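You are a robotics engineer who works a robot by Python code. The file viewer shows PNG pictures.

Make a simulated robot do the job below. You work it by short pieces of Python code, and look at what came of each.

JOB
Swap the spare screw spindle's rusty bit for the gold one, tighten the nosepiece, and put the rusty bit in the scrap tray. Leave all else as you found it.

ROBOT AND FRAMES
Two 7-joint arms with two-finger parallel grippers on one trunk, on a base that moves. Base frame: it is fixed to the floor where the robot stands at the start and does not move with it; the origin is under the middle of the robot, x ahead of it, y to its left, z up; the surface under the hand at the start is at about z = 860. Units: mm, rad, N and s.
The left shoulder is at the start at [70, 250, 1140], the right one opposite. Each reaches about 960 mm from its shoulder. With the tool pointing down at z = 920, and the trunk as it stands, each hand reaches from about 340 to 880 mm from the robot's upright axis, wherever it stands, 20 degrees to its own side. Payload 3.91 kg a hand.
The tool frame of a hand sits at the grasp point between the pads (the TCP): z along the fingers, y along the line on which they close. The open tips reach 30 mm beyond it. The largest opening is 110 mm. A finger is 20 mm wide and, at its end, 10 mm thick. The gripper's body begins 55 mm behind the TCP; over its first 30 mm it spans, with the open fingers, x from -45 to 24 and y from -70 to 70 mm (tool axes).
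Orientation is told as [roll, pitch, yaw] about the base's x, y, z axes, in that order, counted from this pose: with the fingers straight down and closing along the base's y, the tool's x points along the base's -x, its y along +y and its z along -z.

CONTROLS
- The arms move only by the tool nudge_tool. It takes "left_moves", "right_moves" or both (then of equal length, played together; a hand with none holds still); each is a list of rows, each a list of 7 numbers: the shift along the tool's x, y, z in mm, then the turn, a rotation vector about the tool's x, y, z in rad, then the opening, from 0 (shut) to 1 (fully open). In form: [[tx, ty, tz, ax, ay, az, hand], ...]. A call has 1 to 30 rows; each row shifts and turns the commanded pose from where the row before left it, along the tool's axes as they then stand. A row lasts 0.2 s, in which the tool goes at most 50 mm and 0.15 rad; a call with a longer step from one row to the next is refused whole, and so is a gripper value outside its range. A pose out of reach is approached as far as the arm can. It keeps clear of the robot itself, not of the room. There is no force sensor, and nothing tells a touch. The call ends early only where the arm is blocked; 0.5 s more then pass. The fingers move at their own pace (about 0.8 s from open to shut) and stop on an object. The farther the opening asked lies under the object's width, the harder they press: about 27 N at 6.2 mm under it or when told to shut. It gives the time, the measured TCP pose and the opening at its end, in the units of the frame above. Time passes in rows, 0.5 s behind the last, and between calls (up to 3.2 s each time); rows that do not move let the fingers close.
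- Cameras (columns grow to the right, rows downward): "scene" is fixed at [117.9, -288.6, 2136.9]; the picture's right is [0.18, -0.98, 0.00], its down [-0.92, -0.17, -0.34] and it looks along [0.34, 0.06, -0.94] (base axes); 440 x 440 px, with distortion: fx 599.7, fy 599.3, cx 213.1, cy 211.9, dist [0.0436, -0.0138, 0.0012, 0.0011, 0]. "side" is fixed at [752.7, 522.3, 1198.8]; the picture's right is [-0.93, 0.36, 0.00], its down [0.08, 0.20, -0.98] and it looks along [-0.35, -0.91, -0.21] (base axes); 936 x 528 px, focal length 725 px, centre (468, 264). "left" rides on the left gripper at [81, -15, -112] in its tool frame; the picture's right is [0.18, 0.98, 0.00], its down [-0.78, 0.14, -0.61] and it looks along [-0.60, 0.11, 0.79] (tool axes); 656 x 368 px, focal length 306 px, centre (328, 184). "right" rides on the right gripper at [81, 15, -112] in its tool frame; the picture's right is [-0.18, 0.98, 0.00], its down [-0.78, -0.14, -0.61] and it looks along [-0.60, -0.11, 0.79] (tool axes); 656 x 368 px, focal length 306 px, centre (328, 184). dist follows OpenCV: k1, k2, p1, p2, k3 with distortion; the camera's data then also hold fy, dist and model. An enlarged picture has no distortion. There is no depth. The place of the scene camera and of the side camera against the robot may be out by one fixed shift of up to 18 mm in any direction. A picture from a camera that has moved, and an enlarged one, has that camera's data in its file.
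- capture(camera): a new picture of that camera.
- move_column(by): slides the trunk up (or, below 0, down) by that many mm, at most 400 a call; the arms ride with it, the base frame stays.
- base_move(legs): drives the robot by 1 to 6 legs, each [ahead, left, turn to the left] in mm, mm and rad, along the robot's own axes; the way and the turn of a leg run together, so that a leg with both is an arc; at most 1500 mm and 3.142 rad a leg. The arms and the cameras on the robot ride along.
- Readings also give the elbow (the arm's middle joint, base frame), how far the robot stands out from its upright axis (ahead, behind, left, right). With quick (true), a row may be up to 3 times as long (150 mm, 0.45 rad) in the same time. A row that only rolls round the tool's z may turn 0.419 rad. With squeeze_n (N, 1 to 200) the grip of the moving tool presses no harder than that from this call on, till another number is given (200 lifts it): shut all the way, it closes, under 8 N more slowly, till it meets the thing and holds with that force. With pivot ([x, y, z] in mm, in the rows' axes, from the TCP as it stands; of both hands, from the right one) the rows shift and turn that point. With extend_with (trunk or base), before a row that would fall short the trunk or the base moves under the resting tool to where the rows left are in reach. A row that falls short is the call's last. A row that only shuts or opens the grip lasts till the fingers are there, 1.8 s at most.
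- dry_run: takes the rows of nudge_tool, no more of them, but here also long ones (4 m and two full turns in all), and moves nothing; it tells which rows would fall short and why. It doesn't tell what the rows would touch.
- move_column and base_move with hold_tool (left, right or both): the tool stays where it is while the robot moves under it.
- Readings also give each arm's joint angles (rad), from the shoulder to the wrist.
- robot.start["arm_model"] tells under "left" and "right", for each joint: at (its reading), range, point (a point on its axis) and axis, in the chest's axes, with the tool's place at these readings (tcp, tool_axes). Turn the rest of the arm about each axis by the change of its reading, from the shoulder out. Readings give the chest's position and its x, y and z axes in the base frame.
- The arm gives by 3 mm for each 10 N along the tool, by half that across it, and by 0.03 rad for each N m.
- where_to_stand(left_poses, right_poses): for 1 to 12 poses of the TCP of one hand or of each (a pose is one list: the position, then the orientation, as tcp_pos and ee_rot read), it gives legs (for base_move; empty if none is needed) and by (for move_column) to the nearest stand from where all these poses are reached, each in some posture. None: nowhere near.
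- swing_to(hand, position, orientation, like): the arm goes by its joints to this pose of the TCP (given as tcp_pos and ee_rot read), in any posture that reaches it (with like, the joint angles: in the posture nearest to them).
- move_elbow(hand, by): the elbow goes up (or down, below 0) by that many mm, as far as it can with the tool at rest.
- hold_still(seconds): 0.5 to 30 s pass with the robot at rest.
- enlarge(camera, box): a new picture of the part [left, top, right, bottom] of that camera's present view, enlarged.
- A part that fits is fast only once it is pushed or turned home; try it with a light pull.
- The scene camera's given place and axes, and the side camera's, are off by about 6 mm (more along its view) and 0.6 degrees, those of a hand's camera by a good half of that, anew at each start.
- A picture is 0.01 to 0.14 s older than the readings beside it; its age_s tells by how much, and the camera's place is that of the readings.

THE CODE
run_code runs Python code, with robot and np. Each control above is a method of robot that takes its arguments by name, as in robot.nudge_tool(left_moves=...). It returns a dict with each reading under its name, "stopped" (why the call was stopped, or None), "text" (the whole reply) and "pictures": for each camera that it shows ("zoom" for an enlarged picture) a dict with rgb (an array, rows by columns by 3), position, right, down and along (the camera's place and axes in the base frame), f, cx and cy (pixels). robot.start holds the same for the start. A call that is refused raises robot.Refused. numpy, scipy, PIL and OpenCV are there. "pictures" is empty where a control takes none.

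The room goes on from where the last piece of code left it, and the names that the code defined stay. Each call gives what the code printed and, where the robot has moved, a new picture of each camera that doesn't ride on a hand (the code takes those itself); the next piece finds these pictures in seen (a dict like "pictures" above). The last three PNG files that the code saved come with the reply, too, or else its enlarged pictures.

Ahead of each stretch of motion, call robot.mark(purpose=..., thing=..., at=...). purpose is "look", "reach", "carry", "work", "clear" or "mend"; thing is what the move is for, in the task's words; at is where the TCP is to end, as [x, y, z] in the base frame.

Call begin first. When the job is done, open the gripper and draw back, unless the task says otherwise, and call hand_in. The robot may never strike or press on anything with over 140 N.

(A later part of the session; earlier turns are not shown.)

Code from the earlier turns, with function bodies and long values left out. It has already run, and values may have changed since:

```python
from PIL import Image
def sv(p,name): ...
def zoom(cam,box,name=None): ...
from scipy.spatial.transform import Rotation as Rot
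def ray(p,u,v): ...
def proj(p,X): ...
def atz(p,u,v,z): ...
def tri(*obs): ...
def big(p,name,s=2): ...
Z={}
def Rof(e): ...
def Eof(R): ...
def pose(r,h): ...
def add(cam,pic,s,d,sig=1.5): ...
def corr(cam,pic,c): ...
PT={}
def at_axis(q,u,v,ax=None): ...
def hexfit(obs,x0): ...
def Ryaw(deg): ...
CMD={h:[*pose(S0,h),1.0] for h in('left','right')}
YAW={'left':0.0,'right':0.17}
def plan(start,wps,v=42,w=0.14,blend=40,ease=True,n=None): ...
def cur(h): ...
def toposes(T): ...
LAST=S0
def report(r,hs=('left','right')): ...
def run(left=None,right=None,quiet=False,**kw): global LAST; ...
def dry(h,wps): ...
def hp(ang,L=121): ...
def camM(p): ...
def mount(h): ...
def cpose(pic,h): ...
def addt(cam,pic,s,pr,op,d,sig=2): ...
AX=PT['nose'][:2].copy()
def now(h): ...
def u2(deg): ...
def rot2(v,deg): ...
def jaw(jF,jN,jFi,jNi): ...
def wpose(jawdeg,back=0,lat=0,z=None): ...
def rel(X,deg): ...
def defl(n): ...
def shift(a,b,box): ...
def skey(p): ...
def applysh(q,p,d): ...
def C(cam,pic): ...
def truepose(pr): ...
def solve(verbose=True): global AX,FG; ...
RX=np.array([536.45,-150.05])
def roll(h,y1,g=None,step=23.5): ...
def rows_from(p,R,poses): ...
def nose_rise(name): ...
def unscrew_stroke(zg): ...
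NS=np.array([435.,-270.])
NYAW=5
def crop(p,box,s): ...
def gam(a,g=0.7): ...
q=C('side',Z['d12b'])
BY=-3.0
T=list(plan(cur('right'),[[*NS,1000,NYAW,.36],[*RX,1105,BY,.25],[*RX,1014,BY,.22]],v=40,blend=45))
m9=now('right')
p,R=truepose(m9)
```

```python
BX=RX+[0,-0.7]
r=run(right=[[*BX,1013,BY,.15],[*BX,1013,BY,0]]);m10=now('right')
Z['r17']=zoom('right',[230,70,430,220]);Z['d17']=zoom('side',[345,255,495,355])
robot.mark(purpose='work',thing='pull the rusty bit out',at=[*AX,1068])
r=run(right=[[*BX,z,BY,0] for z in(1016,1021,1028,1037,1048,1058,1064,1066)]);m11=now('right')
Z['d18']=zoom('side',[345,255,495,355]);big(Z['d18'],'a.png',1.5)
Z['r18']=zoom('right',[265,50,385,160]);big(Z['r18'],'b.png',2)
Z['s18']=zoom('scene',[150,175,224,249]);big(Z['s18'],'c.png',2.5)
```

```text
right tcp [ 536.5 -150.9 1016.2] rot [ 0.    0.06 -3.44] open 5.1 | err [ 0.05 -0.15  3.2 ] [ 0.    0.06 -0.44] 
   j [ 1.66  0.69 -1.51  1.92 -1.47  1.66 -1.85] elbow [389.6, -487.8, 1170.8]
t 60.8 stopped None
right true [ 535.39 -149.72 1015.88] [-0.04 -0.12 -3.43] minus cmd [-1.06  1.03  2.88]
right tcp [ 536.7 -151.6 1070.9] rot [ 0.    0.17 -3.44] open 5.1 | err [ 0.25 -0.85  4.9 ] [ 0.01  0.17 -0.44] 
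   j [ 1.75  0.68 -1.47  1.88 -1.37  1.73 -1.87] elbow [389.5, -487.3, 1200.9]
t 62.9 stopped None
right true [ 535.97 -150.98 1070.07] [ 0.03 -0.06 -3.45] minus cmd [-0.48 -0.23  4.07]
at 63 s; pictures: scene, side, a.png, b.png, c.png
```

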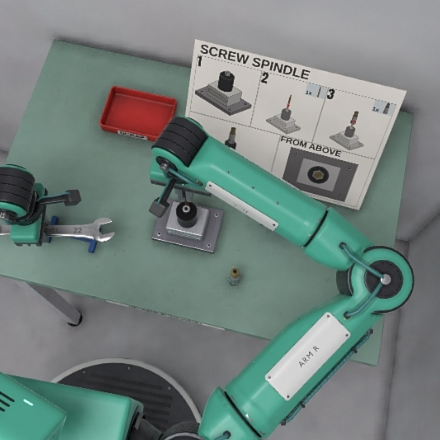

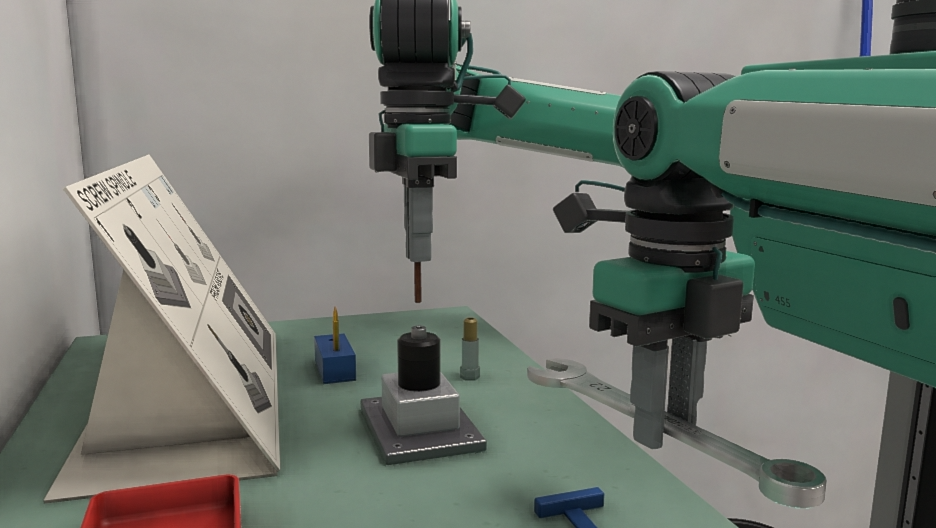

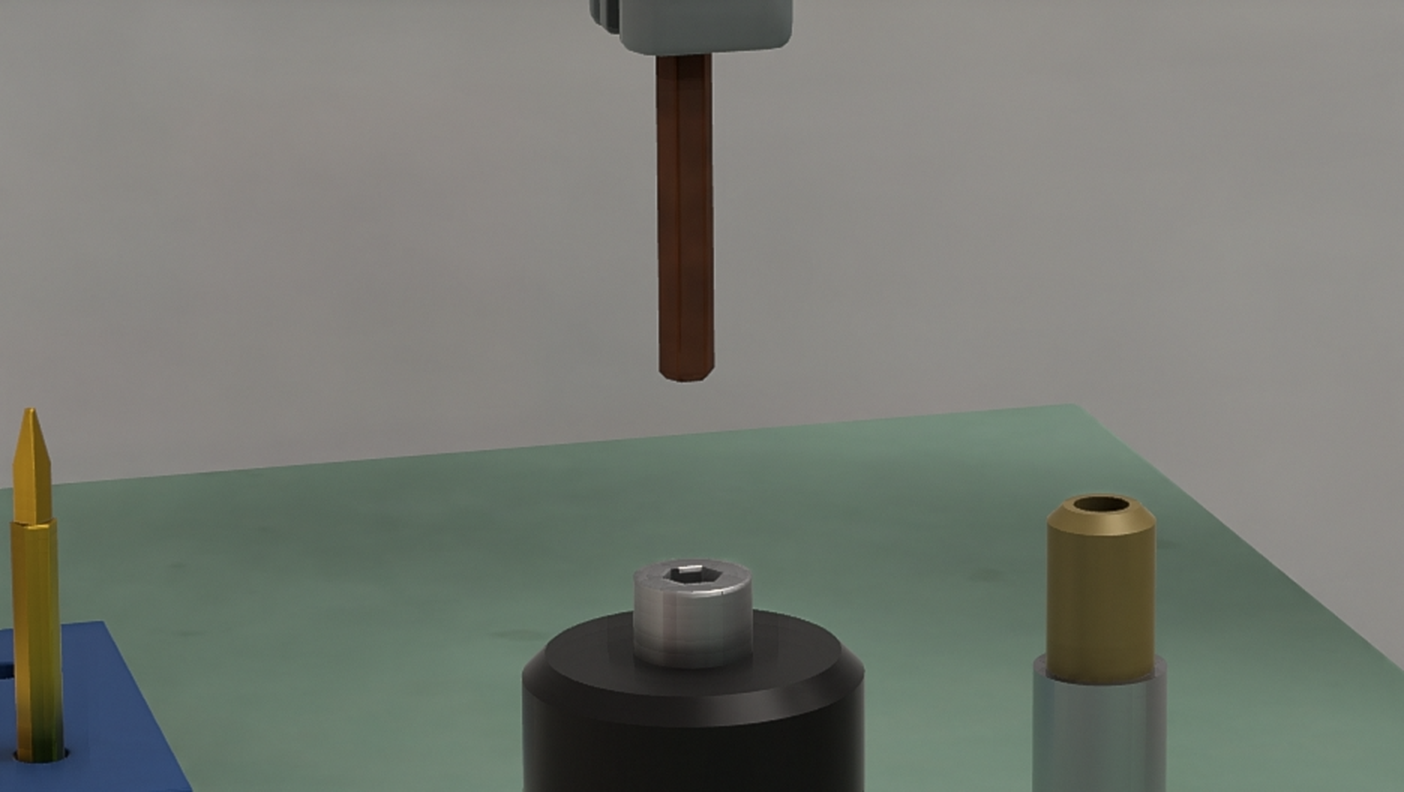

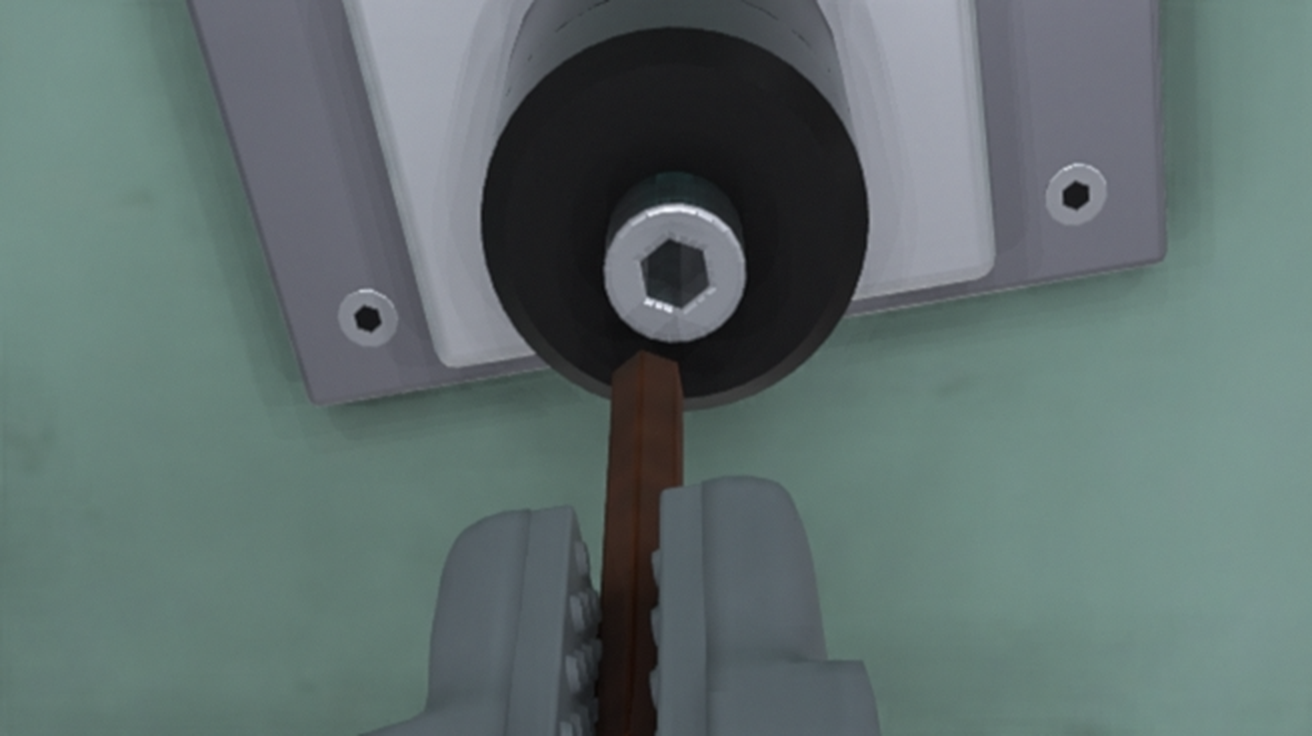

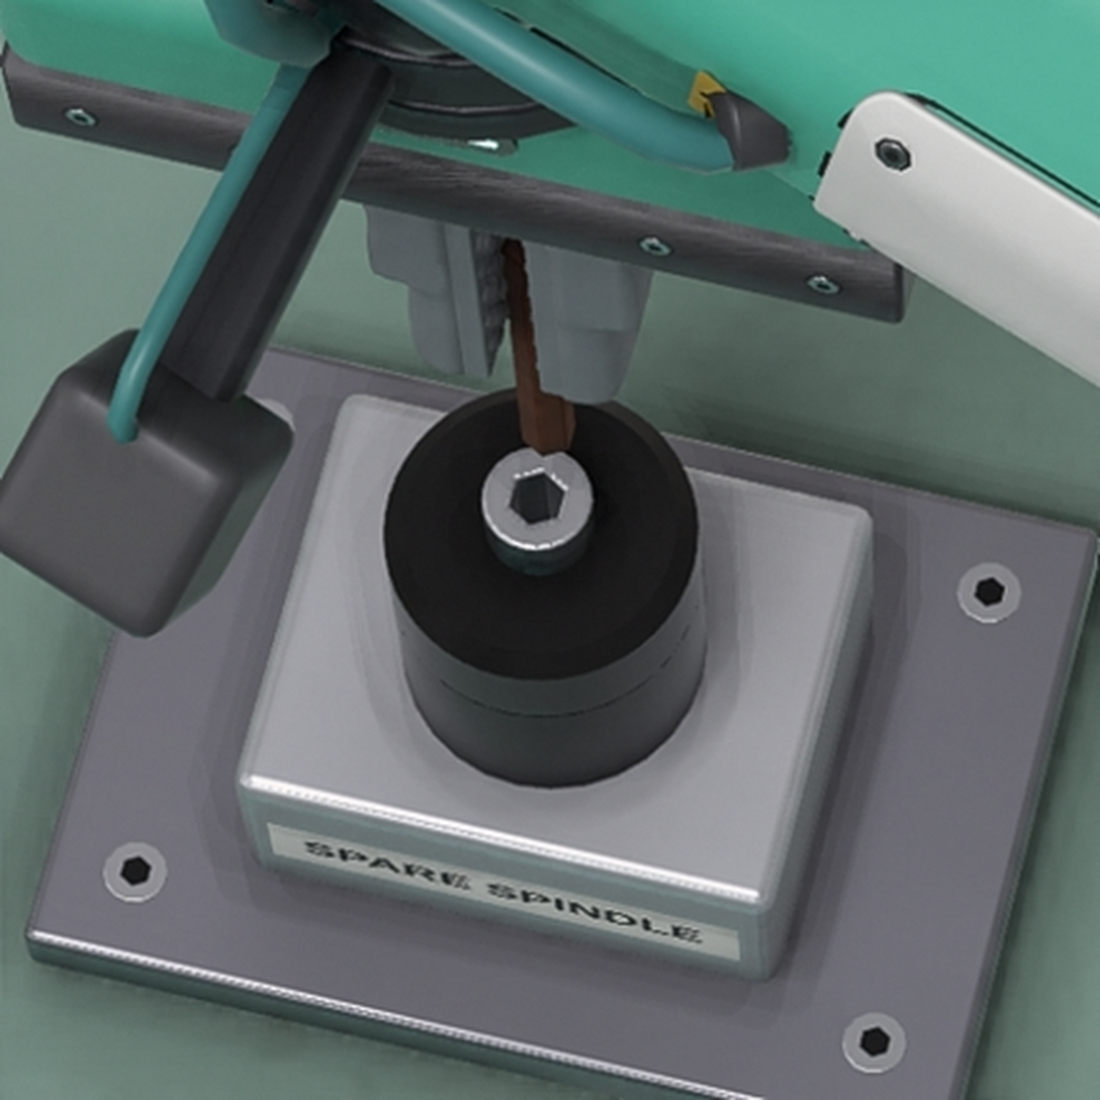

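```python
q=C('right',Z['r18'])
P_=np.array([atz(q,u/2,v/2,969.5) for u,v in[(671,238),(706,251),(709,287),(679,310),(644,295),(641,259)]]);c=P_.mean(0)
print(c,[(round(np.degrees(np.arctan2(*(p-c)[1::-1]))%60,1),round(np.linalg.norm(p-c),2)) for p in P_])
print('bit bottom',tri((C('side',Z['d18']),687/1.5,376/1.5),(C('scene',Z['s18']),549/2.5,431/2.5)))
def Rfull(t):
    R=Ryaw(t[3])
    if len(t)>5: R=Rot.from_rotvec(np.radians([t[5],t[6],0])).as_matrix()@R
    return R
def toposes(T): return [(np.array(t[:3],float),Rfull(t),t[4]) for t in T]
TILT={'left':[0,0],'right':[0,0]}
def pad7(t): return list(t)+[0,0]*(len(t)==5)
def plan7(start,wps,v=42,w=0.14,blend=40):
    P=np.array([pad7(start)]+[pad7(x) for x in wps],float);k=np.radians(1)*v/w;W=np.array([1,1,1,k,0,k,k])
    pts=[P[0]]
    for i in range(1,len(P)-1):
        a=np.linalg.norm((P[i]-P[i-1])*W);b=np.linalg.norm((P[i+1]-P[i])*W)
        A=P[i]+(P[i-1]-P[i])*min(blend/a,0.5);B=P[i]+(P[i+1]-P[i])*min(blend/b,0.5)
        for t in np.linspace(0,1,12): pts.append((1-t)**2*A+2*t*(1-t)*P[i]+t*t*B)
    pts.append(P[-1]);pts=np.array(pts);D=np.diff(pts,axis=0)*W
    s=np.r_[0,np.cumsum(np.maximum(np.linalg.norm(D[:,:3],axis=1),np.linalg.norm(D[:,3:],axis=1))+1e-9)]
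    for N in range(1,200):
        kk=np.arange(N)+0.5;sp=np.minimum(1,np.minimum(kk+0.3,N-kk)/2.0);sp=sp/sp.sum()*s[-1]
        if sp.max()<=v: break
    return np.array([np.interp(np.cumsum(sp),s,pts[:,j]) for j in range(7)]).T
def run(left=None,right=None,quiet=False,**kw):
    global LAST
    T={h:[pad7(x) for x in t] for h,t in(('left',left),('right',right)) if t is not None}
    N=max(len(t) for t in T.values())
    for h in T: T[h]+= [T[h][-1]]*(N-len(T[h]))
    for i in range(0,N,30):
        a={h+'_moves':rows_from(CMD[h][0],CMD[h][1],toposes(T[h][i:i+30])) for h in T}
        r=robot.nudge_tool(**a,**kw);LAST=r
        for h in T:
            t=T[h][i:i+30][-1];CMD[h]=[np.array(t[:3],float),Rfull(t),float(t[4])];YAW[h]=float(t[3]);TILT[h]=[t[5],t[6]]
        if r['stopped']: print(r['text']);break
    if not quiet: report(r,T.keys())
    return r
az=42;al=40;tl=list(al*u2(az-90))
Rt=Rfull([0,0,0,25,0,*tl]);print(Rt[:,2])
base=np.array([812,56,868.]);TP=base-74*Rt[:,2]-[0,0,2.5];print(TP,'cam',TP+Rt@[81,15,-112],'wrist',TP-190*Rt[:,2])
TTR=plan7(cur('right'),[[640,-50,1062,10,0,tl[0]*.45,tl[1]*.45],[TP[0]-12,TP[1]-10,985,25,0,*tl],[*TP,25,0,*tl]],v=40)
print(np.round(TTR,1))
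rr=robot.dry_run(right_moves=rows_from(CMD['right'][0],CMD['right'][1],toposes(TTR)));print(rr['text'])
```

```text
[ 536.51 -148.05  969.5 ] [(np.float64(52.8), np.float64(3.92)), (np.float64(53.2), np.float64(4.15)), (np.float64(54.4), np.float64(3.99)), (np.float64(52.6), np.float64(4.12)), (np.float64(51.9), np.float64(4.14)), (np.float64(52.8), np.float64(4.0))]
bit bottom (array([ 537.31, -153.02,  995.92]), [0.3330681323852178, 0.33306813238514804])
[ 0.48  0.43 -0.77]
[776.65  24.17 922.19] cam [656.11 -33.2  961.01] wrist [ 685.89  -57.55 1067.74]
[[ 547.7 -139.8 1065.6   -1.6    0.     1.3   -1.4]
 [ 572.9 -115.3 1064.6    1.6    0.     4.2   -4.7]
 [ 601.   -88.  1063.5    5.1    0.     7.5   -8.3]
 [ 629.3  -61.2 1061.4    8.7    0.    10.8  -12. ]
 [ 659.8  -39.9 1049.7   12.4    0.    14.4  -16. ]
 [ 690.3  -24.1 1030.9   16.1    0.    18.   -20. ]
 [ 720.8   -8.4 1012.1   19.7    0.    21.6  -24. ]
 [ 750.6    7.1  992.2   23.3    0.    25.1  -27.8]
 [ 769.1   18.   960.1   25.     0.    26.7  -29.7]
 [ 774.8   22.7  931.7   25.     0.    26.8  -29.7]
 [ 776.7   24.2  922.2   25.     0.    26.8  -29.7]]
every row is in reach
at 63 s; pictures: scene, side
```

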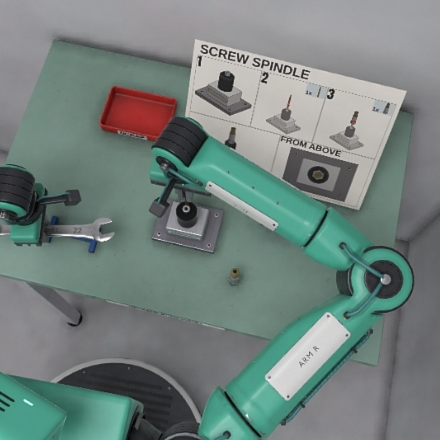

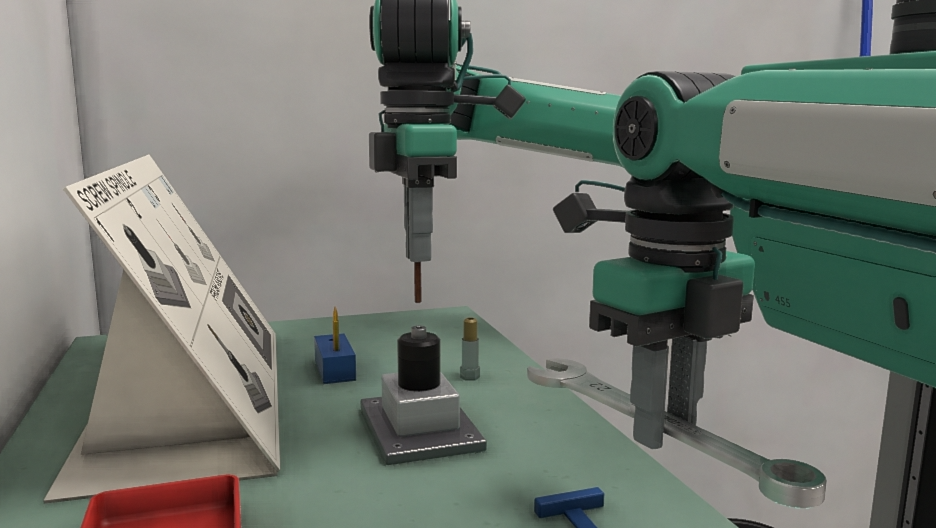

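```python
robot.mark(purpose='carry',thing='rusty bit to the scrap tray',at=list(TP))
r=run(right=TTR);m12=now('right')
big(m12[2],'a.png',2)
Z['s19']=zoom('scene',[95,75,195,175]);big(Z['s19'],'b.png',2)
Z['d19']=zoom('side',[60,400,290,528]);big(Z['d19'],'c.png',1.3)
```

```text
right tcp [775.8  21.1 924.7] rot [ 13.87 -37.82  19.54] open 5.1 | err [-0.85 -3.07  2.51] [ 0.02  0.13 -0.66] 
   j [ 1.42  0.31 -1.5   1.28 -1.92  0.88 -2.52] elbow [453.9, -352.5, 1083.5]
t 66.1 stopped None
right true [775.65  22.06 926.19] [ 13.91 -37.84  19.48] minus cmd [-1.01 -2.11  4.  ]
at 66 s; pictures: scene, side, a.png, b.png, c.png
```

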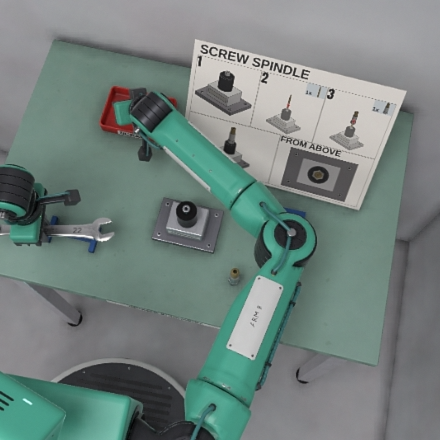

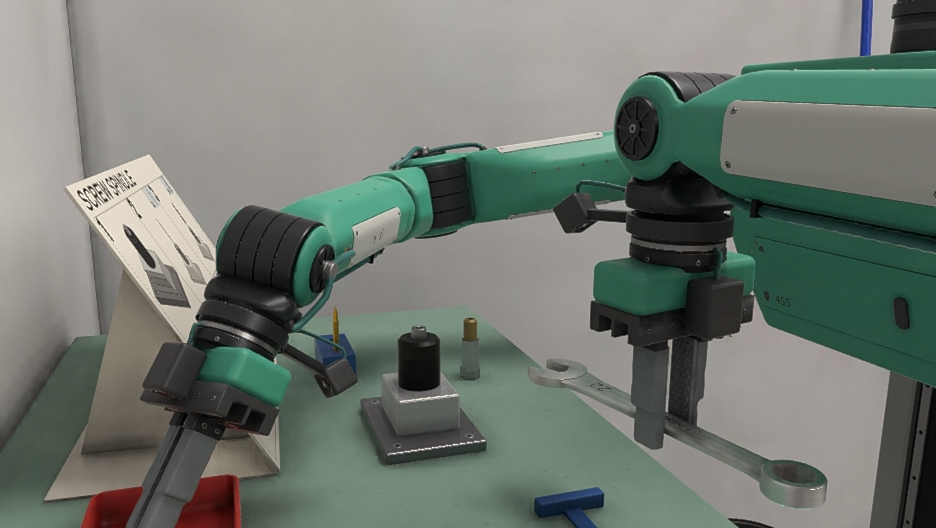

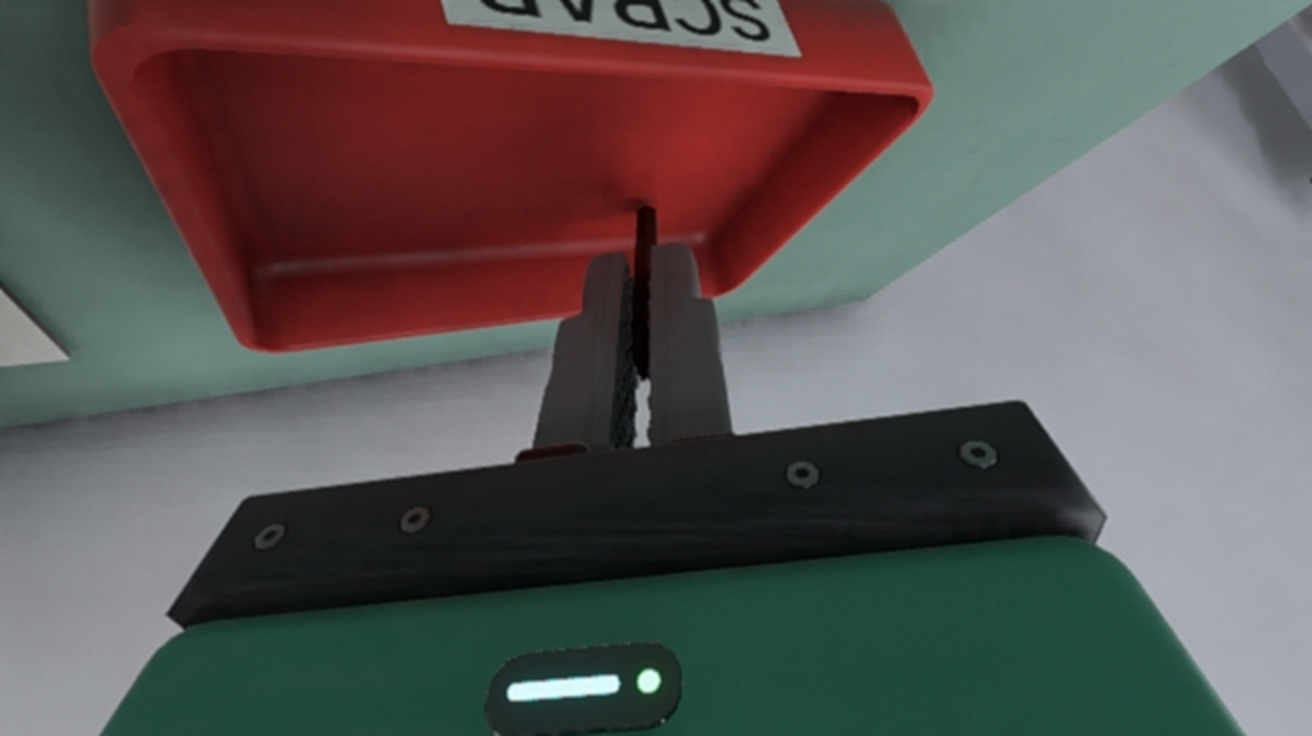

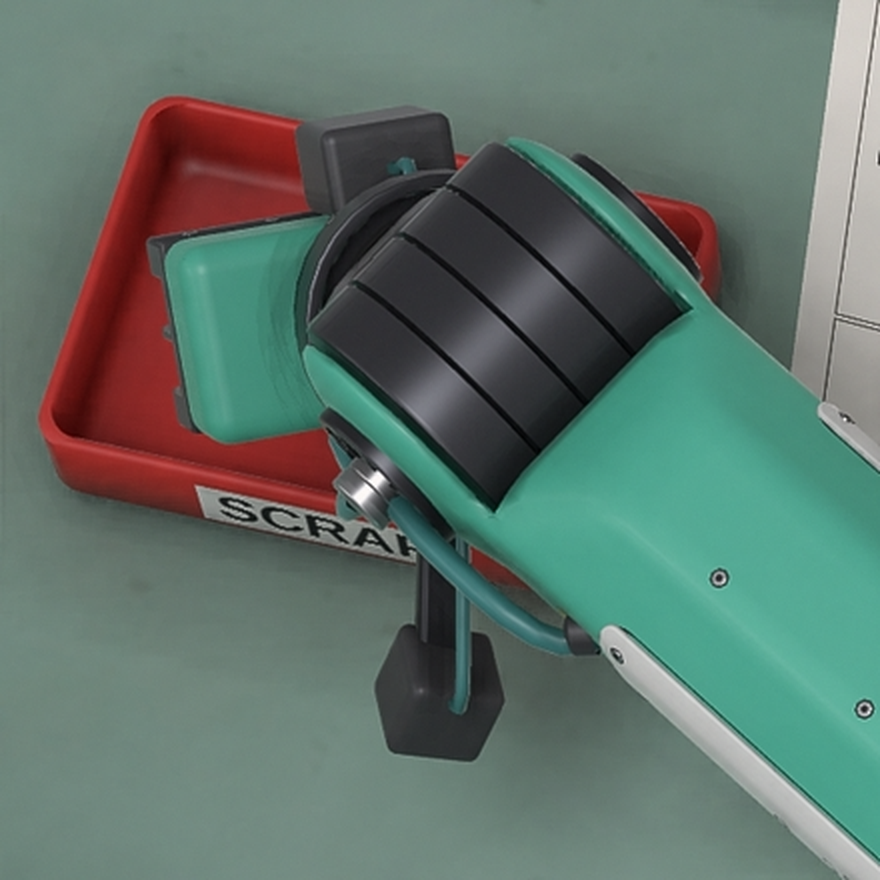

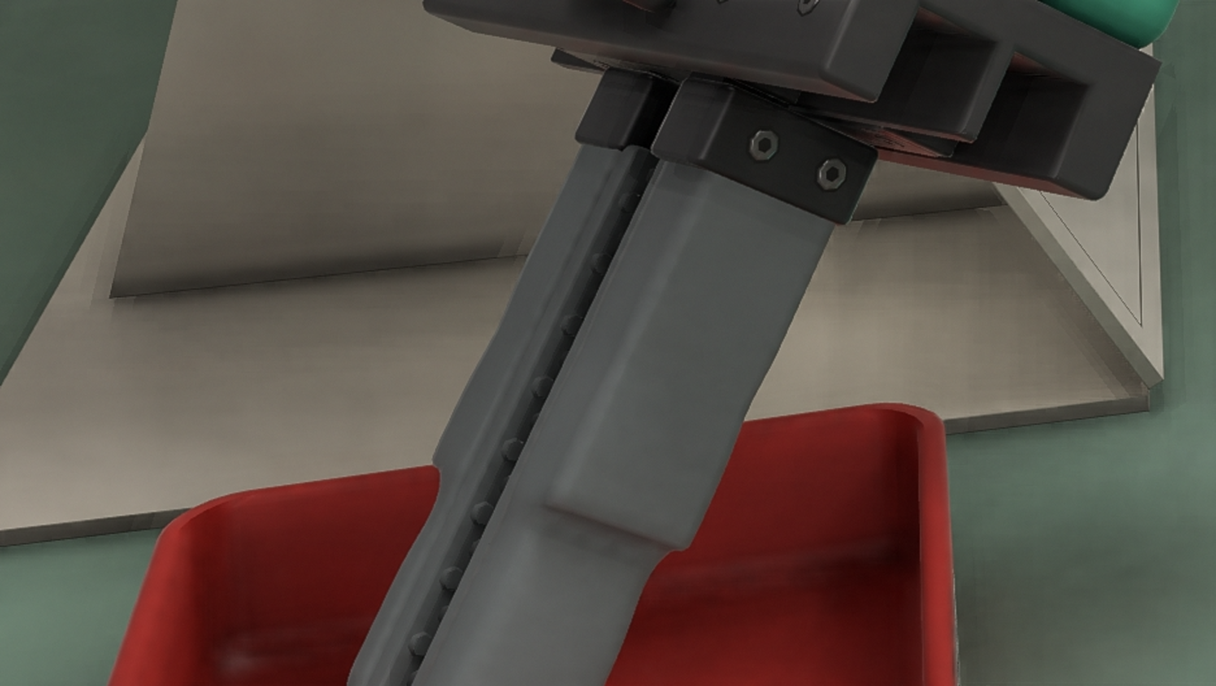

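```python
c=[*TP,25,0,*tl]
T=[[TP[0],TP[1],TP[2]-3,25,0,*tl],[TP[0],TP[1],TP[2]-3,25,0.25,*tl],[TP[0],TP[1],TP[2]-3,25,0.25,*tl]]
r=run(right=T)
p=robot.capture(camera='right')['pictures']['right'];big(p,'a.png',1.5)
GX=PT['gtip'][:2]-[0.0,0.0]
robot.mark(purpose='reach',thing='gold bit',at=[*GX,938])
T=plan7(T[-1],[[745,0,990,22,.25,tl[0]*.85,tl[1]*.85],[640,-130,1045,8,.25,tl[0]*.25,tl[1]*.25],[*GX,1030,BY,.22,0,0],[*GX,935.5,BY,.22,0,0]],v=42,blend=45)
print(np.round(T,1))
r=run(right=T);m13=now('right')
Z['d20']=zoom('side',[260,298,416,386]);big(Z['d20'],'b.png',1.5)
Z['r20']=zoom('right',[230,70,430,220]);big(Z['r20'],'c.png',2)
```

```text
right tcp [775.3  22.3 922.1] rot [ 13.87 -37.82  19.54] open 27.5 | err [-1.35 -1.87  2.91] [ 0.02  0.13 -0.66] 
   j [ 1.42  0.3  -1.5   1.27 -1.92  0.88 -2.53] elbow [457.1, -351.0, 1080.7]
t 67.0 stopped None
[[ 770.3   19.3  933.3   24.4    0.2   26.   -28.8]
 [ 755.8    8.   964.9   23.     0.2   24.1  -26.8]
 [ 735.4  -12.5  992.9   20.7    0.2   21.2  -23.6]
 [ 711.4  -41.6 1007.6   17.5    0.2   17.6  -19.6]
 [ 687.1  -71.6 1020.3   14.3    0.2   13.9  -15.4]
 [ 662.9 -101.6 1033.    11.1    0.2   10.2  -11.3]
 [ 641.9 -135.  1041.7    8.     0.2    7.1   -7.8]
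 [ 628.6 -173.3 1041.8    5.6    0.2    5.3   -5.8]
 [ 618.3 -212.5 1038.9    3.5    0.2    4.    -4.4]
 [ 608.  -251.6 1036.     1.4    0.2    2.7   -3. ]
 [ 597.7 -290.8 1033.    -0.8    0.2    1.4   -1.5]
 [ 588.8 -324.5 1015.4   -2.6    0.2    0.2   -0.3]
 [ 586.9 -331.7  976.1   -3.     0.2    0.     0. ]
 [ 586.9 -331.7  945.7   -3.     0.2    0.     0. ]
 [ 586.9 -331.7  935.5   -3.     0.2    0.     0. ]]
right tcp [ 584.4 -332.5  936.1] rot [ 0.17  0.11 -3.5 ] open 24.2 | err [-2.47 -0.75  0.6 ] [ 0.18  0.1  -0.5 ] 
   j [ 1.57  1.   -1.59  1.77 -1.58  1.55 -2.31] elbow [300.6, -576.1, 1137.8]
t 71.0 stopped None
right true [ 584.8  -333.56  936.1 ] [ 0.12 -0.02 -3.48] minus cmd [-2.07 -1.82  0.6 ]
at 71 s; pictures: scene, side, a.png, b.png, c.png
```

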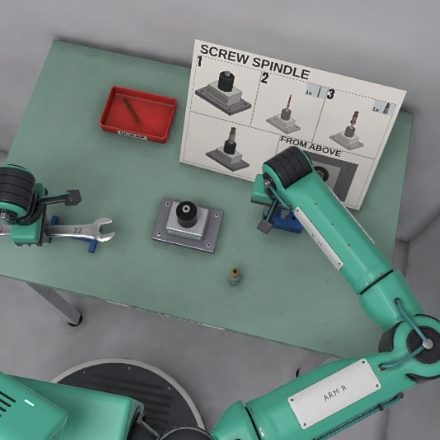

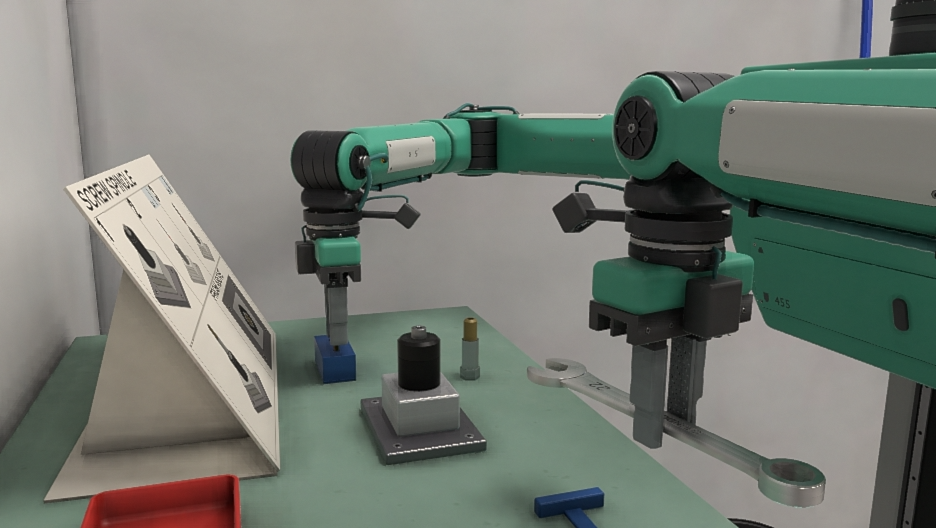

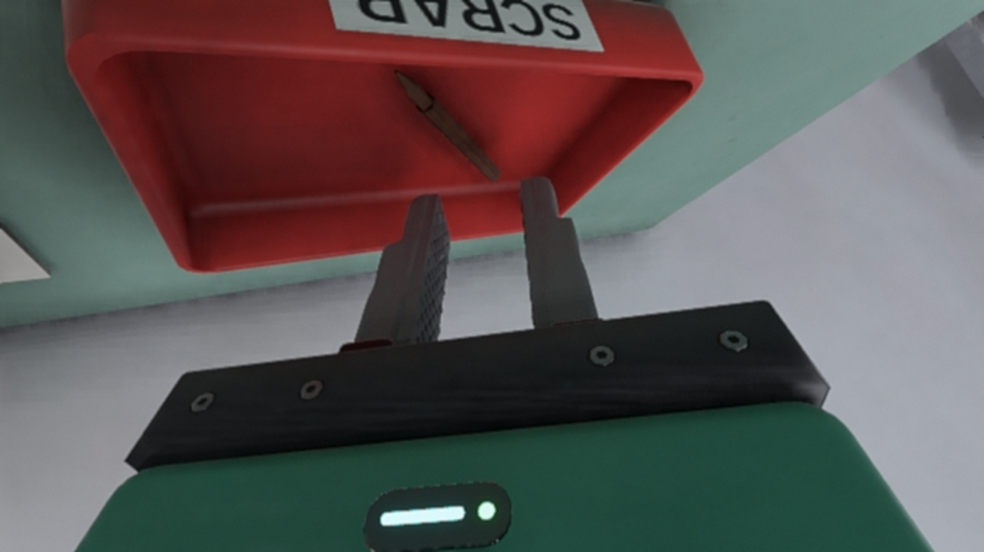

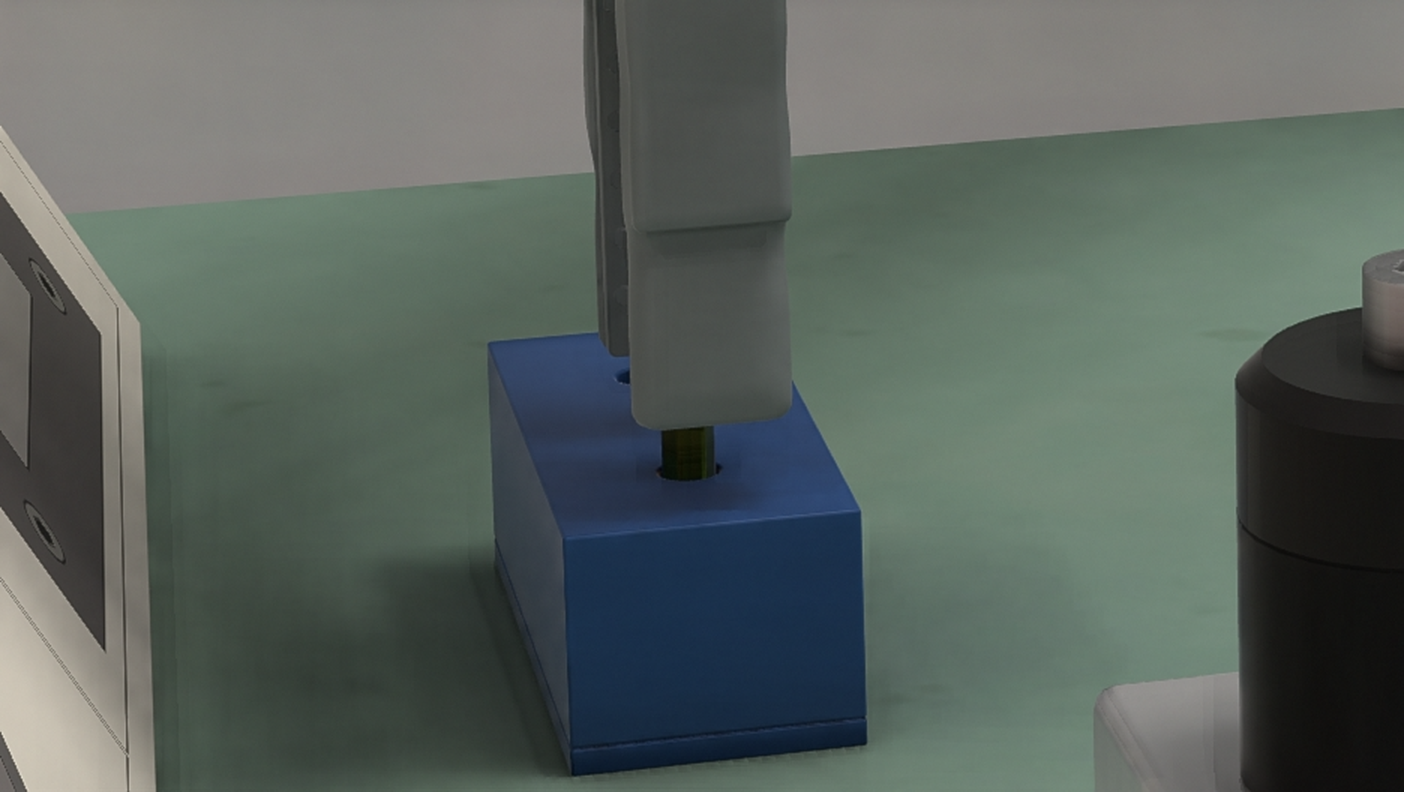

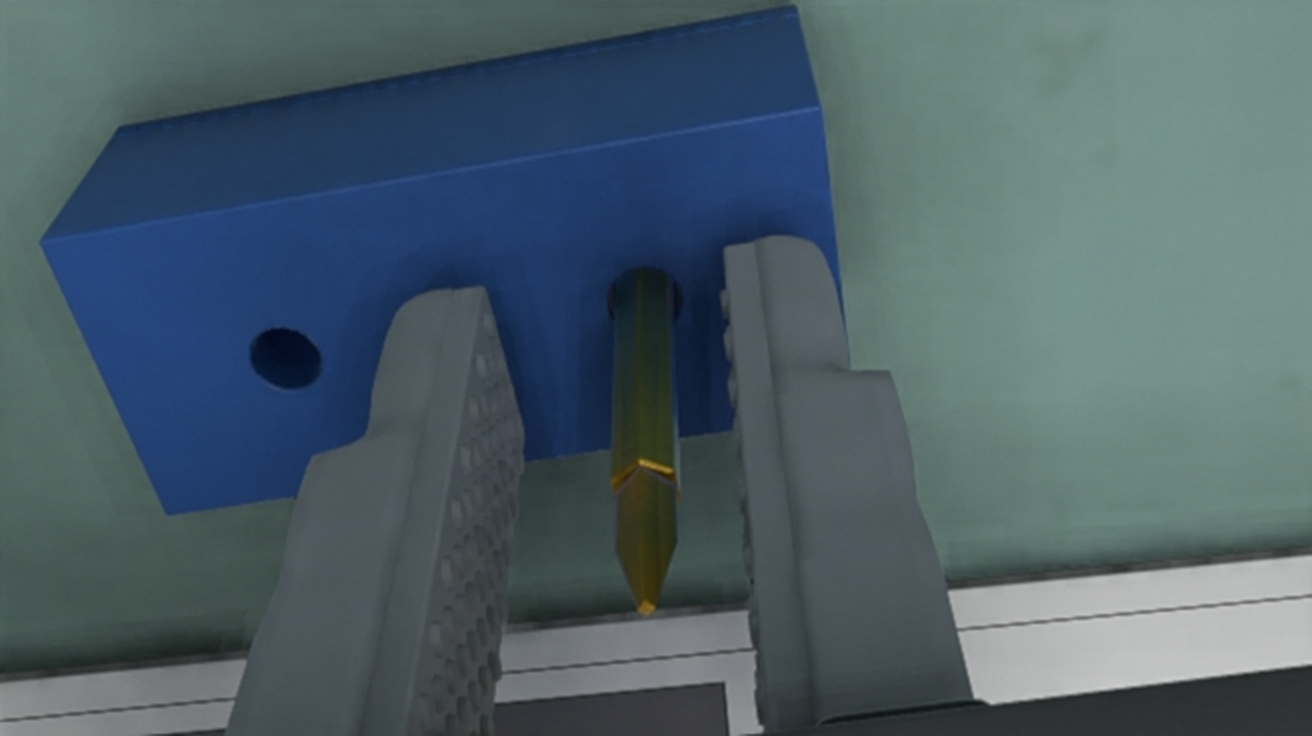

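```python
add('right',Z['r20'],2,dict(gtip=(647,608),h2=(285.5,358),hNR=(41,242),hNL=(820,105),hFR=(167,515),hNLb=(795,6),h1=(645.5,299)),2)
add('right',Z['r18'],2,dict(FL=(1076,194.5),FR=(368,318),stub=(675,273)),2)
solve(False)
p,R=truepose(m13);print(p,np.degrees(Eof(R)),'tip in tool',R.T@(PT['gtip']-p),'hole in tool',R.T@(PT['h1']-p),'true-cmd',p-CMD['right'][0])
q=C('scene',Z['s18'])
Image.fromarray(crop(Z['s18'],(190,175,240,225),16)).save('a.png')
Image.fromarray(crop(Z['r18'],(295,95,380,180),10)).save('b.png')
```

```text
shot [ 431.7 -416.3 1132.9] [-0.54 -0.01 -0.06] [-0.04  0.05  0.06]
shot [ 431.8 -416.6 1132.8] [-0.44  0.17 -0.36] [ 0.01  0.   -0.01]
shot [472.2 105.1 932.9] [-0.44  0.35  0.58] [ 0.    0.01 -0.01]
shot [ 536.  -151.  1070.1] [ 0.47 -1.79  0.36] [-0.04 -0.03  0.  ]
shot [ 536.6 -149.2 1017.4] [ 0.3   0.32 -0.67] [ 0.02 -0.05  0.01]
shot [ 536.9 -150.1 1075.5] [ 0.53  1.35 -0.11] [ 0.03  0.04 -0.02]
shot [ 576.    50.3 1126.7] [-0.08 -0.35  0.29] [-0.04 -0.04 -0.  ]
shot [ 584.8 -333.6  936.1] [ 0.19 -0.33  0.07] [-0.01  0.01  0.  ]
cost 17.89957367447164 331 FG [ 9.69  0.85 30.1 ] shift [ -0.26   4.76 -11.03]
scene [-5.62  1.86 17.47] [ 0.16 -0.05 -0.01]
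side [ 3.59 11.91  1.33] [ 0.19  0.26 -0.36]
left [-1.27  0.52 -2.36] [-0.17 -0.22  0.03]
right [ 2.16  0.67 -3.49] [-0.25  0.19 -0.17]
nose [ 537.13 -150.04 1036.27]
gtip [ 586.75 -331.25  949.89]
h1 [ 586.71 -331.24  893.62]
FL [576.33 -96.1  872.39]
res ('left', (-1, 1), array([-0.17, -0.59]))
[ 584.99 -333.9   936.17] [ 0.11 -0.02 -3.48] tip in tool [ -1.6    2.77 -13.72] hole in tool [-1.55  2.67 42.55] true-cmd [-1.88 -2.15  0.67]
at 71 s; pictures: a.png, b.png
```

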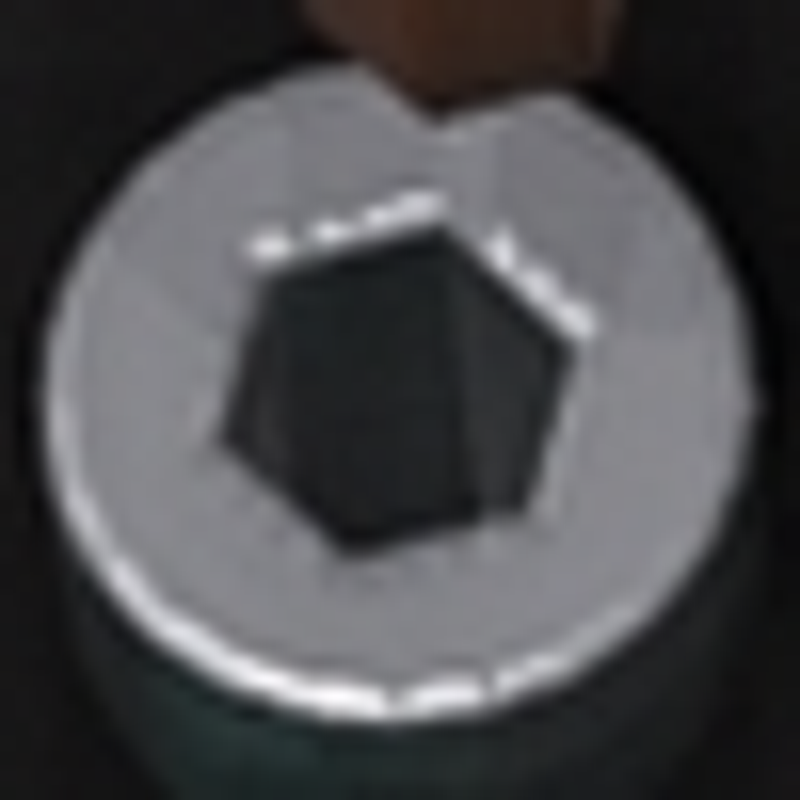

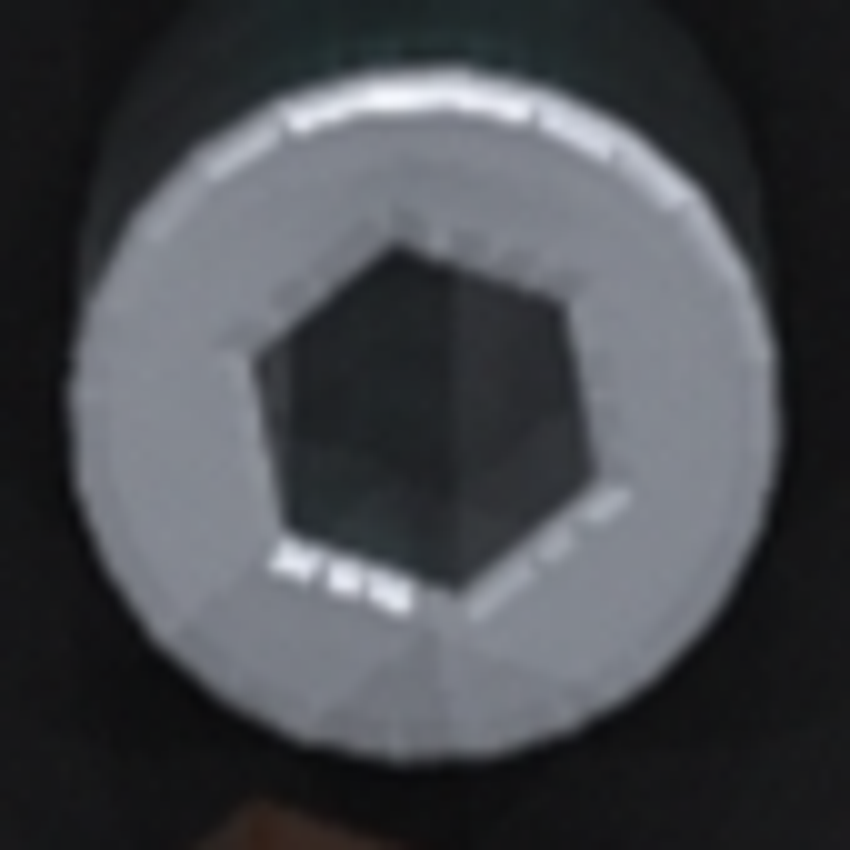

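```python
for q,o,s,pts in[(C('scene',Z['s18']),(190,175),16,[(442,222),(578,345),(527,513),(350,562),(217,442),(268,275)]),(C('right',Z['r18']),(295,95),10,[(397,241),(567,301),(598,478),(457,597),(285,535),(252,357)])]:
    P_=np.array([atz(q,o[0]+u/s,o[1]+v/s,969.8) for u,v in pts]);c=P_.mean(0)
    print(c,[(float(round(np.degrees(np.arctan2(*(p-c)[1::-1]))%60,1)),float(round(np.linalg.norm(p-c),2))) for p in P_])
G2=GX+[1.5,2.5]
r=run(right=[[*G2,937,BY,.16],[*G2,937,BY,0]]);m14=now('right')
Z['r21']=zoom('right',[230,70,430,220]);big(Z['r21'],'a.png',1.5)
robot.mark(purpose='carry',thing='gold bit to the spindle socket',at=[*AX,1050])
T=[[*G2,z,BY,0] for z in(940,946,956,970)]
T+=list(plan7(T[-1],[[*G2,1062,BY,0],[*BX,1075,BY,0],[*BX,1049,BY,0]],v=32,blend=28))
print(np.round(np.array([pad7(t) for t in T]),1)[:,:3])
r=run(right=T);m15=now('right')
Z['d22']=zoom('side',[375,280,465,345]);big(Z['d22'],'b.png',1.5)
Z['r22']=zoom('right',[270,70,380,160]);big(Z['r22'],'c.png',2)
Z['s22']=zoom('scene',[165,186,209,230])
```

```text
[ 537.05 -150.    969.8 ] [(57.3, 4.05), (56.2, 4.04), (56.1, 3.96), (56.5, 4.0), (56.5, 4.02), (56.3, 3.92)]
[ 537.14 -149.92  969.8 ] [(55.5, 3.96), (57.2, 3.99), (57.2, 3.96), (56.2, 4.05), (56.7, 4.02), (56.4, 3.99)]
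right tcp [ 586.3 -331.5  937.1] rot [ 0.06  0.23 -3.5 ] open 5.5 | err [-2.07 -2.25  0.1 ] [ 0.07  0.23 -0.5 ] 
   j [ 1.57  0.99 -1.58  1.77 -1.57  1.55 -2.31] elbow [305.3, -578.1, 1135.5]
t 71.7 stopped None
right true [ 586.75 -332.26  938.5 ] [ 0.07  0.2  -3.5 ] minus cmd [-1.62 -3.01  1.5 ]
[[ 588.4 -329.2  940. ]
 [ 588.4 -329.2  946. ]
 [ 588.4 -329.2  956. ]
 [ 588.4 -329.2  970. ]
 [ 588.4 -329.2  982.4]
 [ 588.4 -329.2 1010.1]
 [ 588.2 -328.7 1041. ]
 [ 582.9 -310.3 1062.6]
 [ 574.3 -280.8 1065.5]
 [ 565.7 -251.3 1067.7]
 [ 557.1 -221.7 1069.8]
 [ 548.5 -192.1 1072. ]
 [ 539.9 -162.5 1072.6]
 [ 536.4 -150.8 1056.7]
 [ 536.4 -150.8 1049. ]]
right tcp [ 537.6 -149.3 1051.8] rot [ 0.06  0.11 -3.5 ] open 5.5 | err [1.15 1.45 2.8 ] [ 0.06  0.11 -0.5 ] 
   j [ 1.72  0.69 -1.48  1.89 -1.4   1.71 -1.86] elbow [387.7, -487.0, 1191.2]
t 75.1 stopped None
right true [ 537.7  -150.63 1052.3 ] [ 0.12  0.12 -3.54] minus cmd [1.25 0.12 3.3 ]
at 75 s; pictures: scene, side, a.png, b.png, c.png
```

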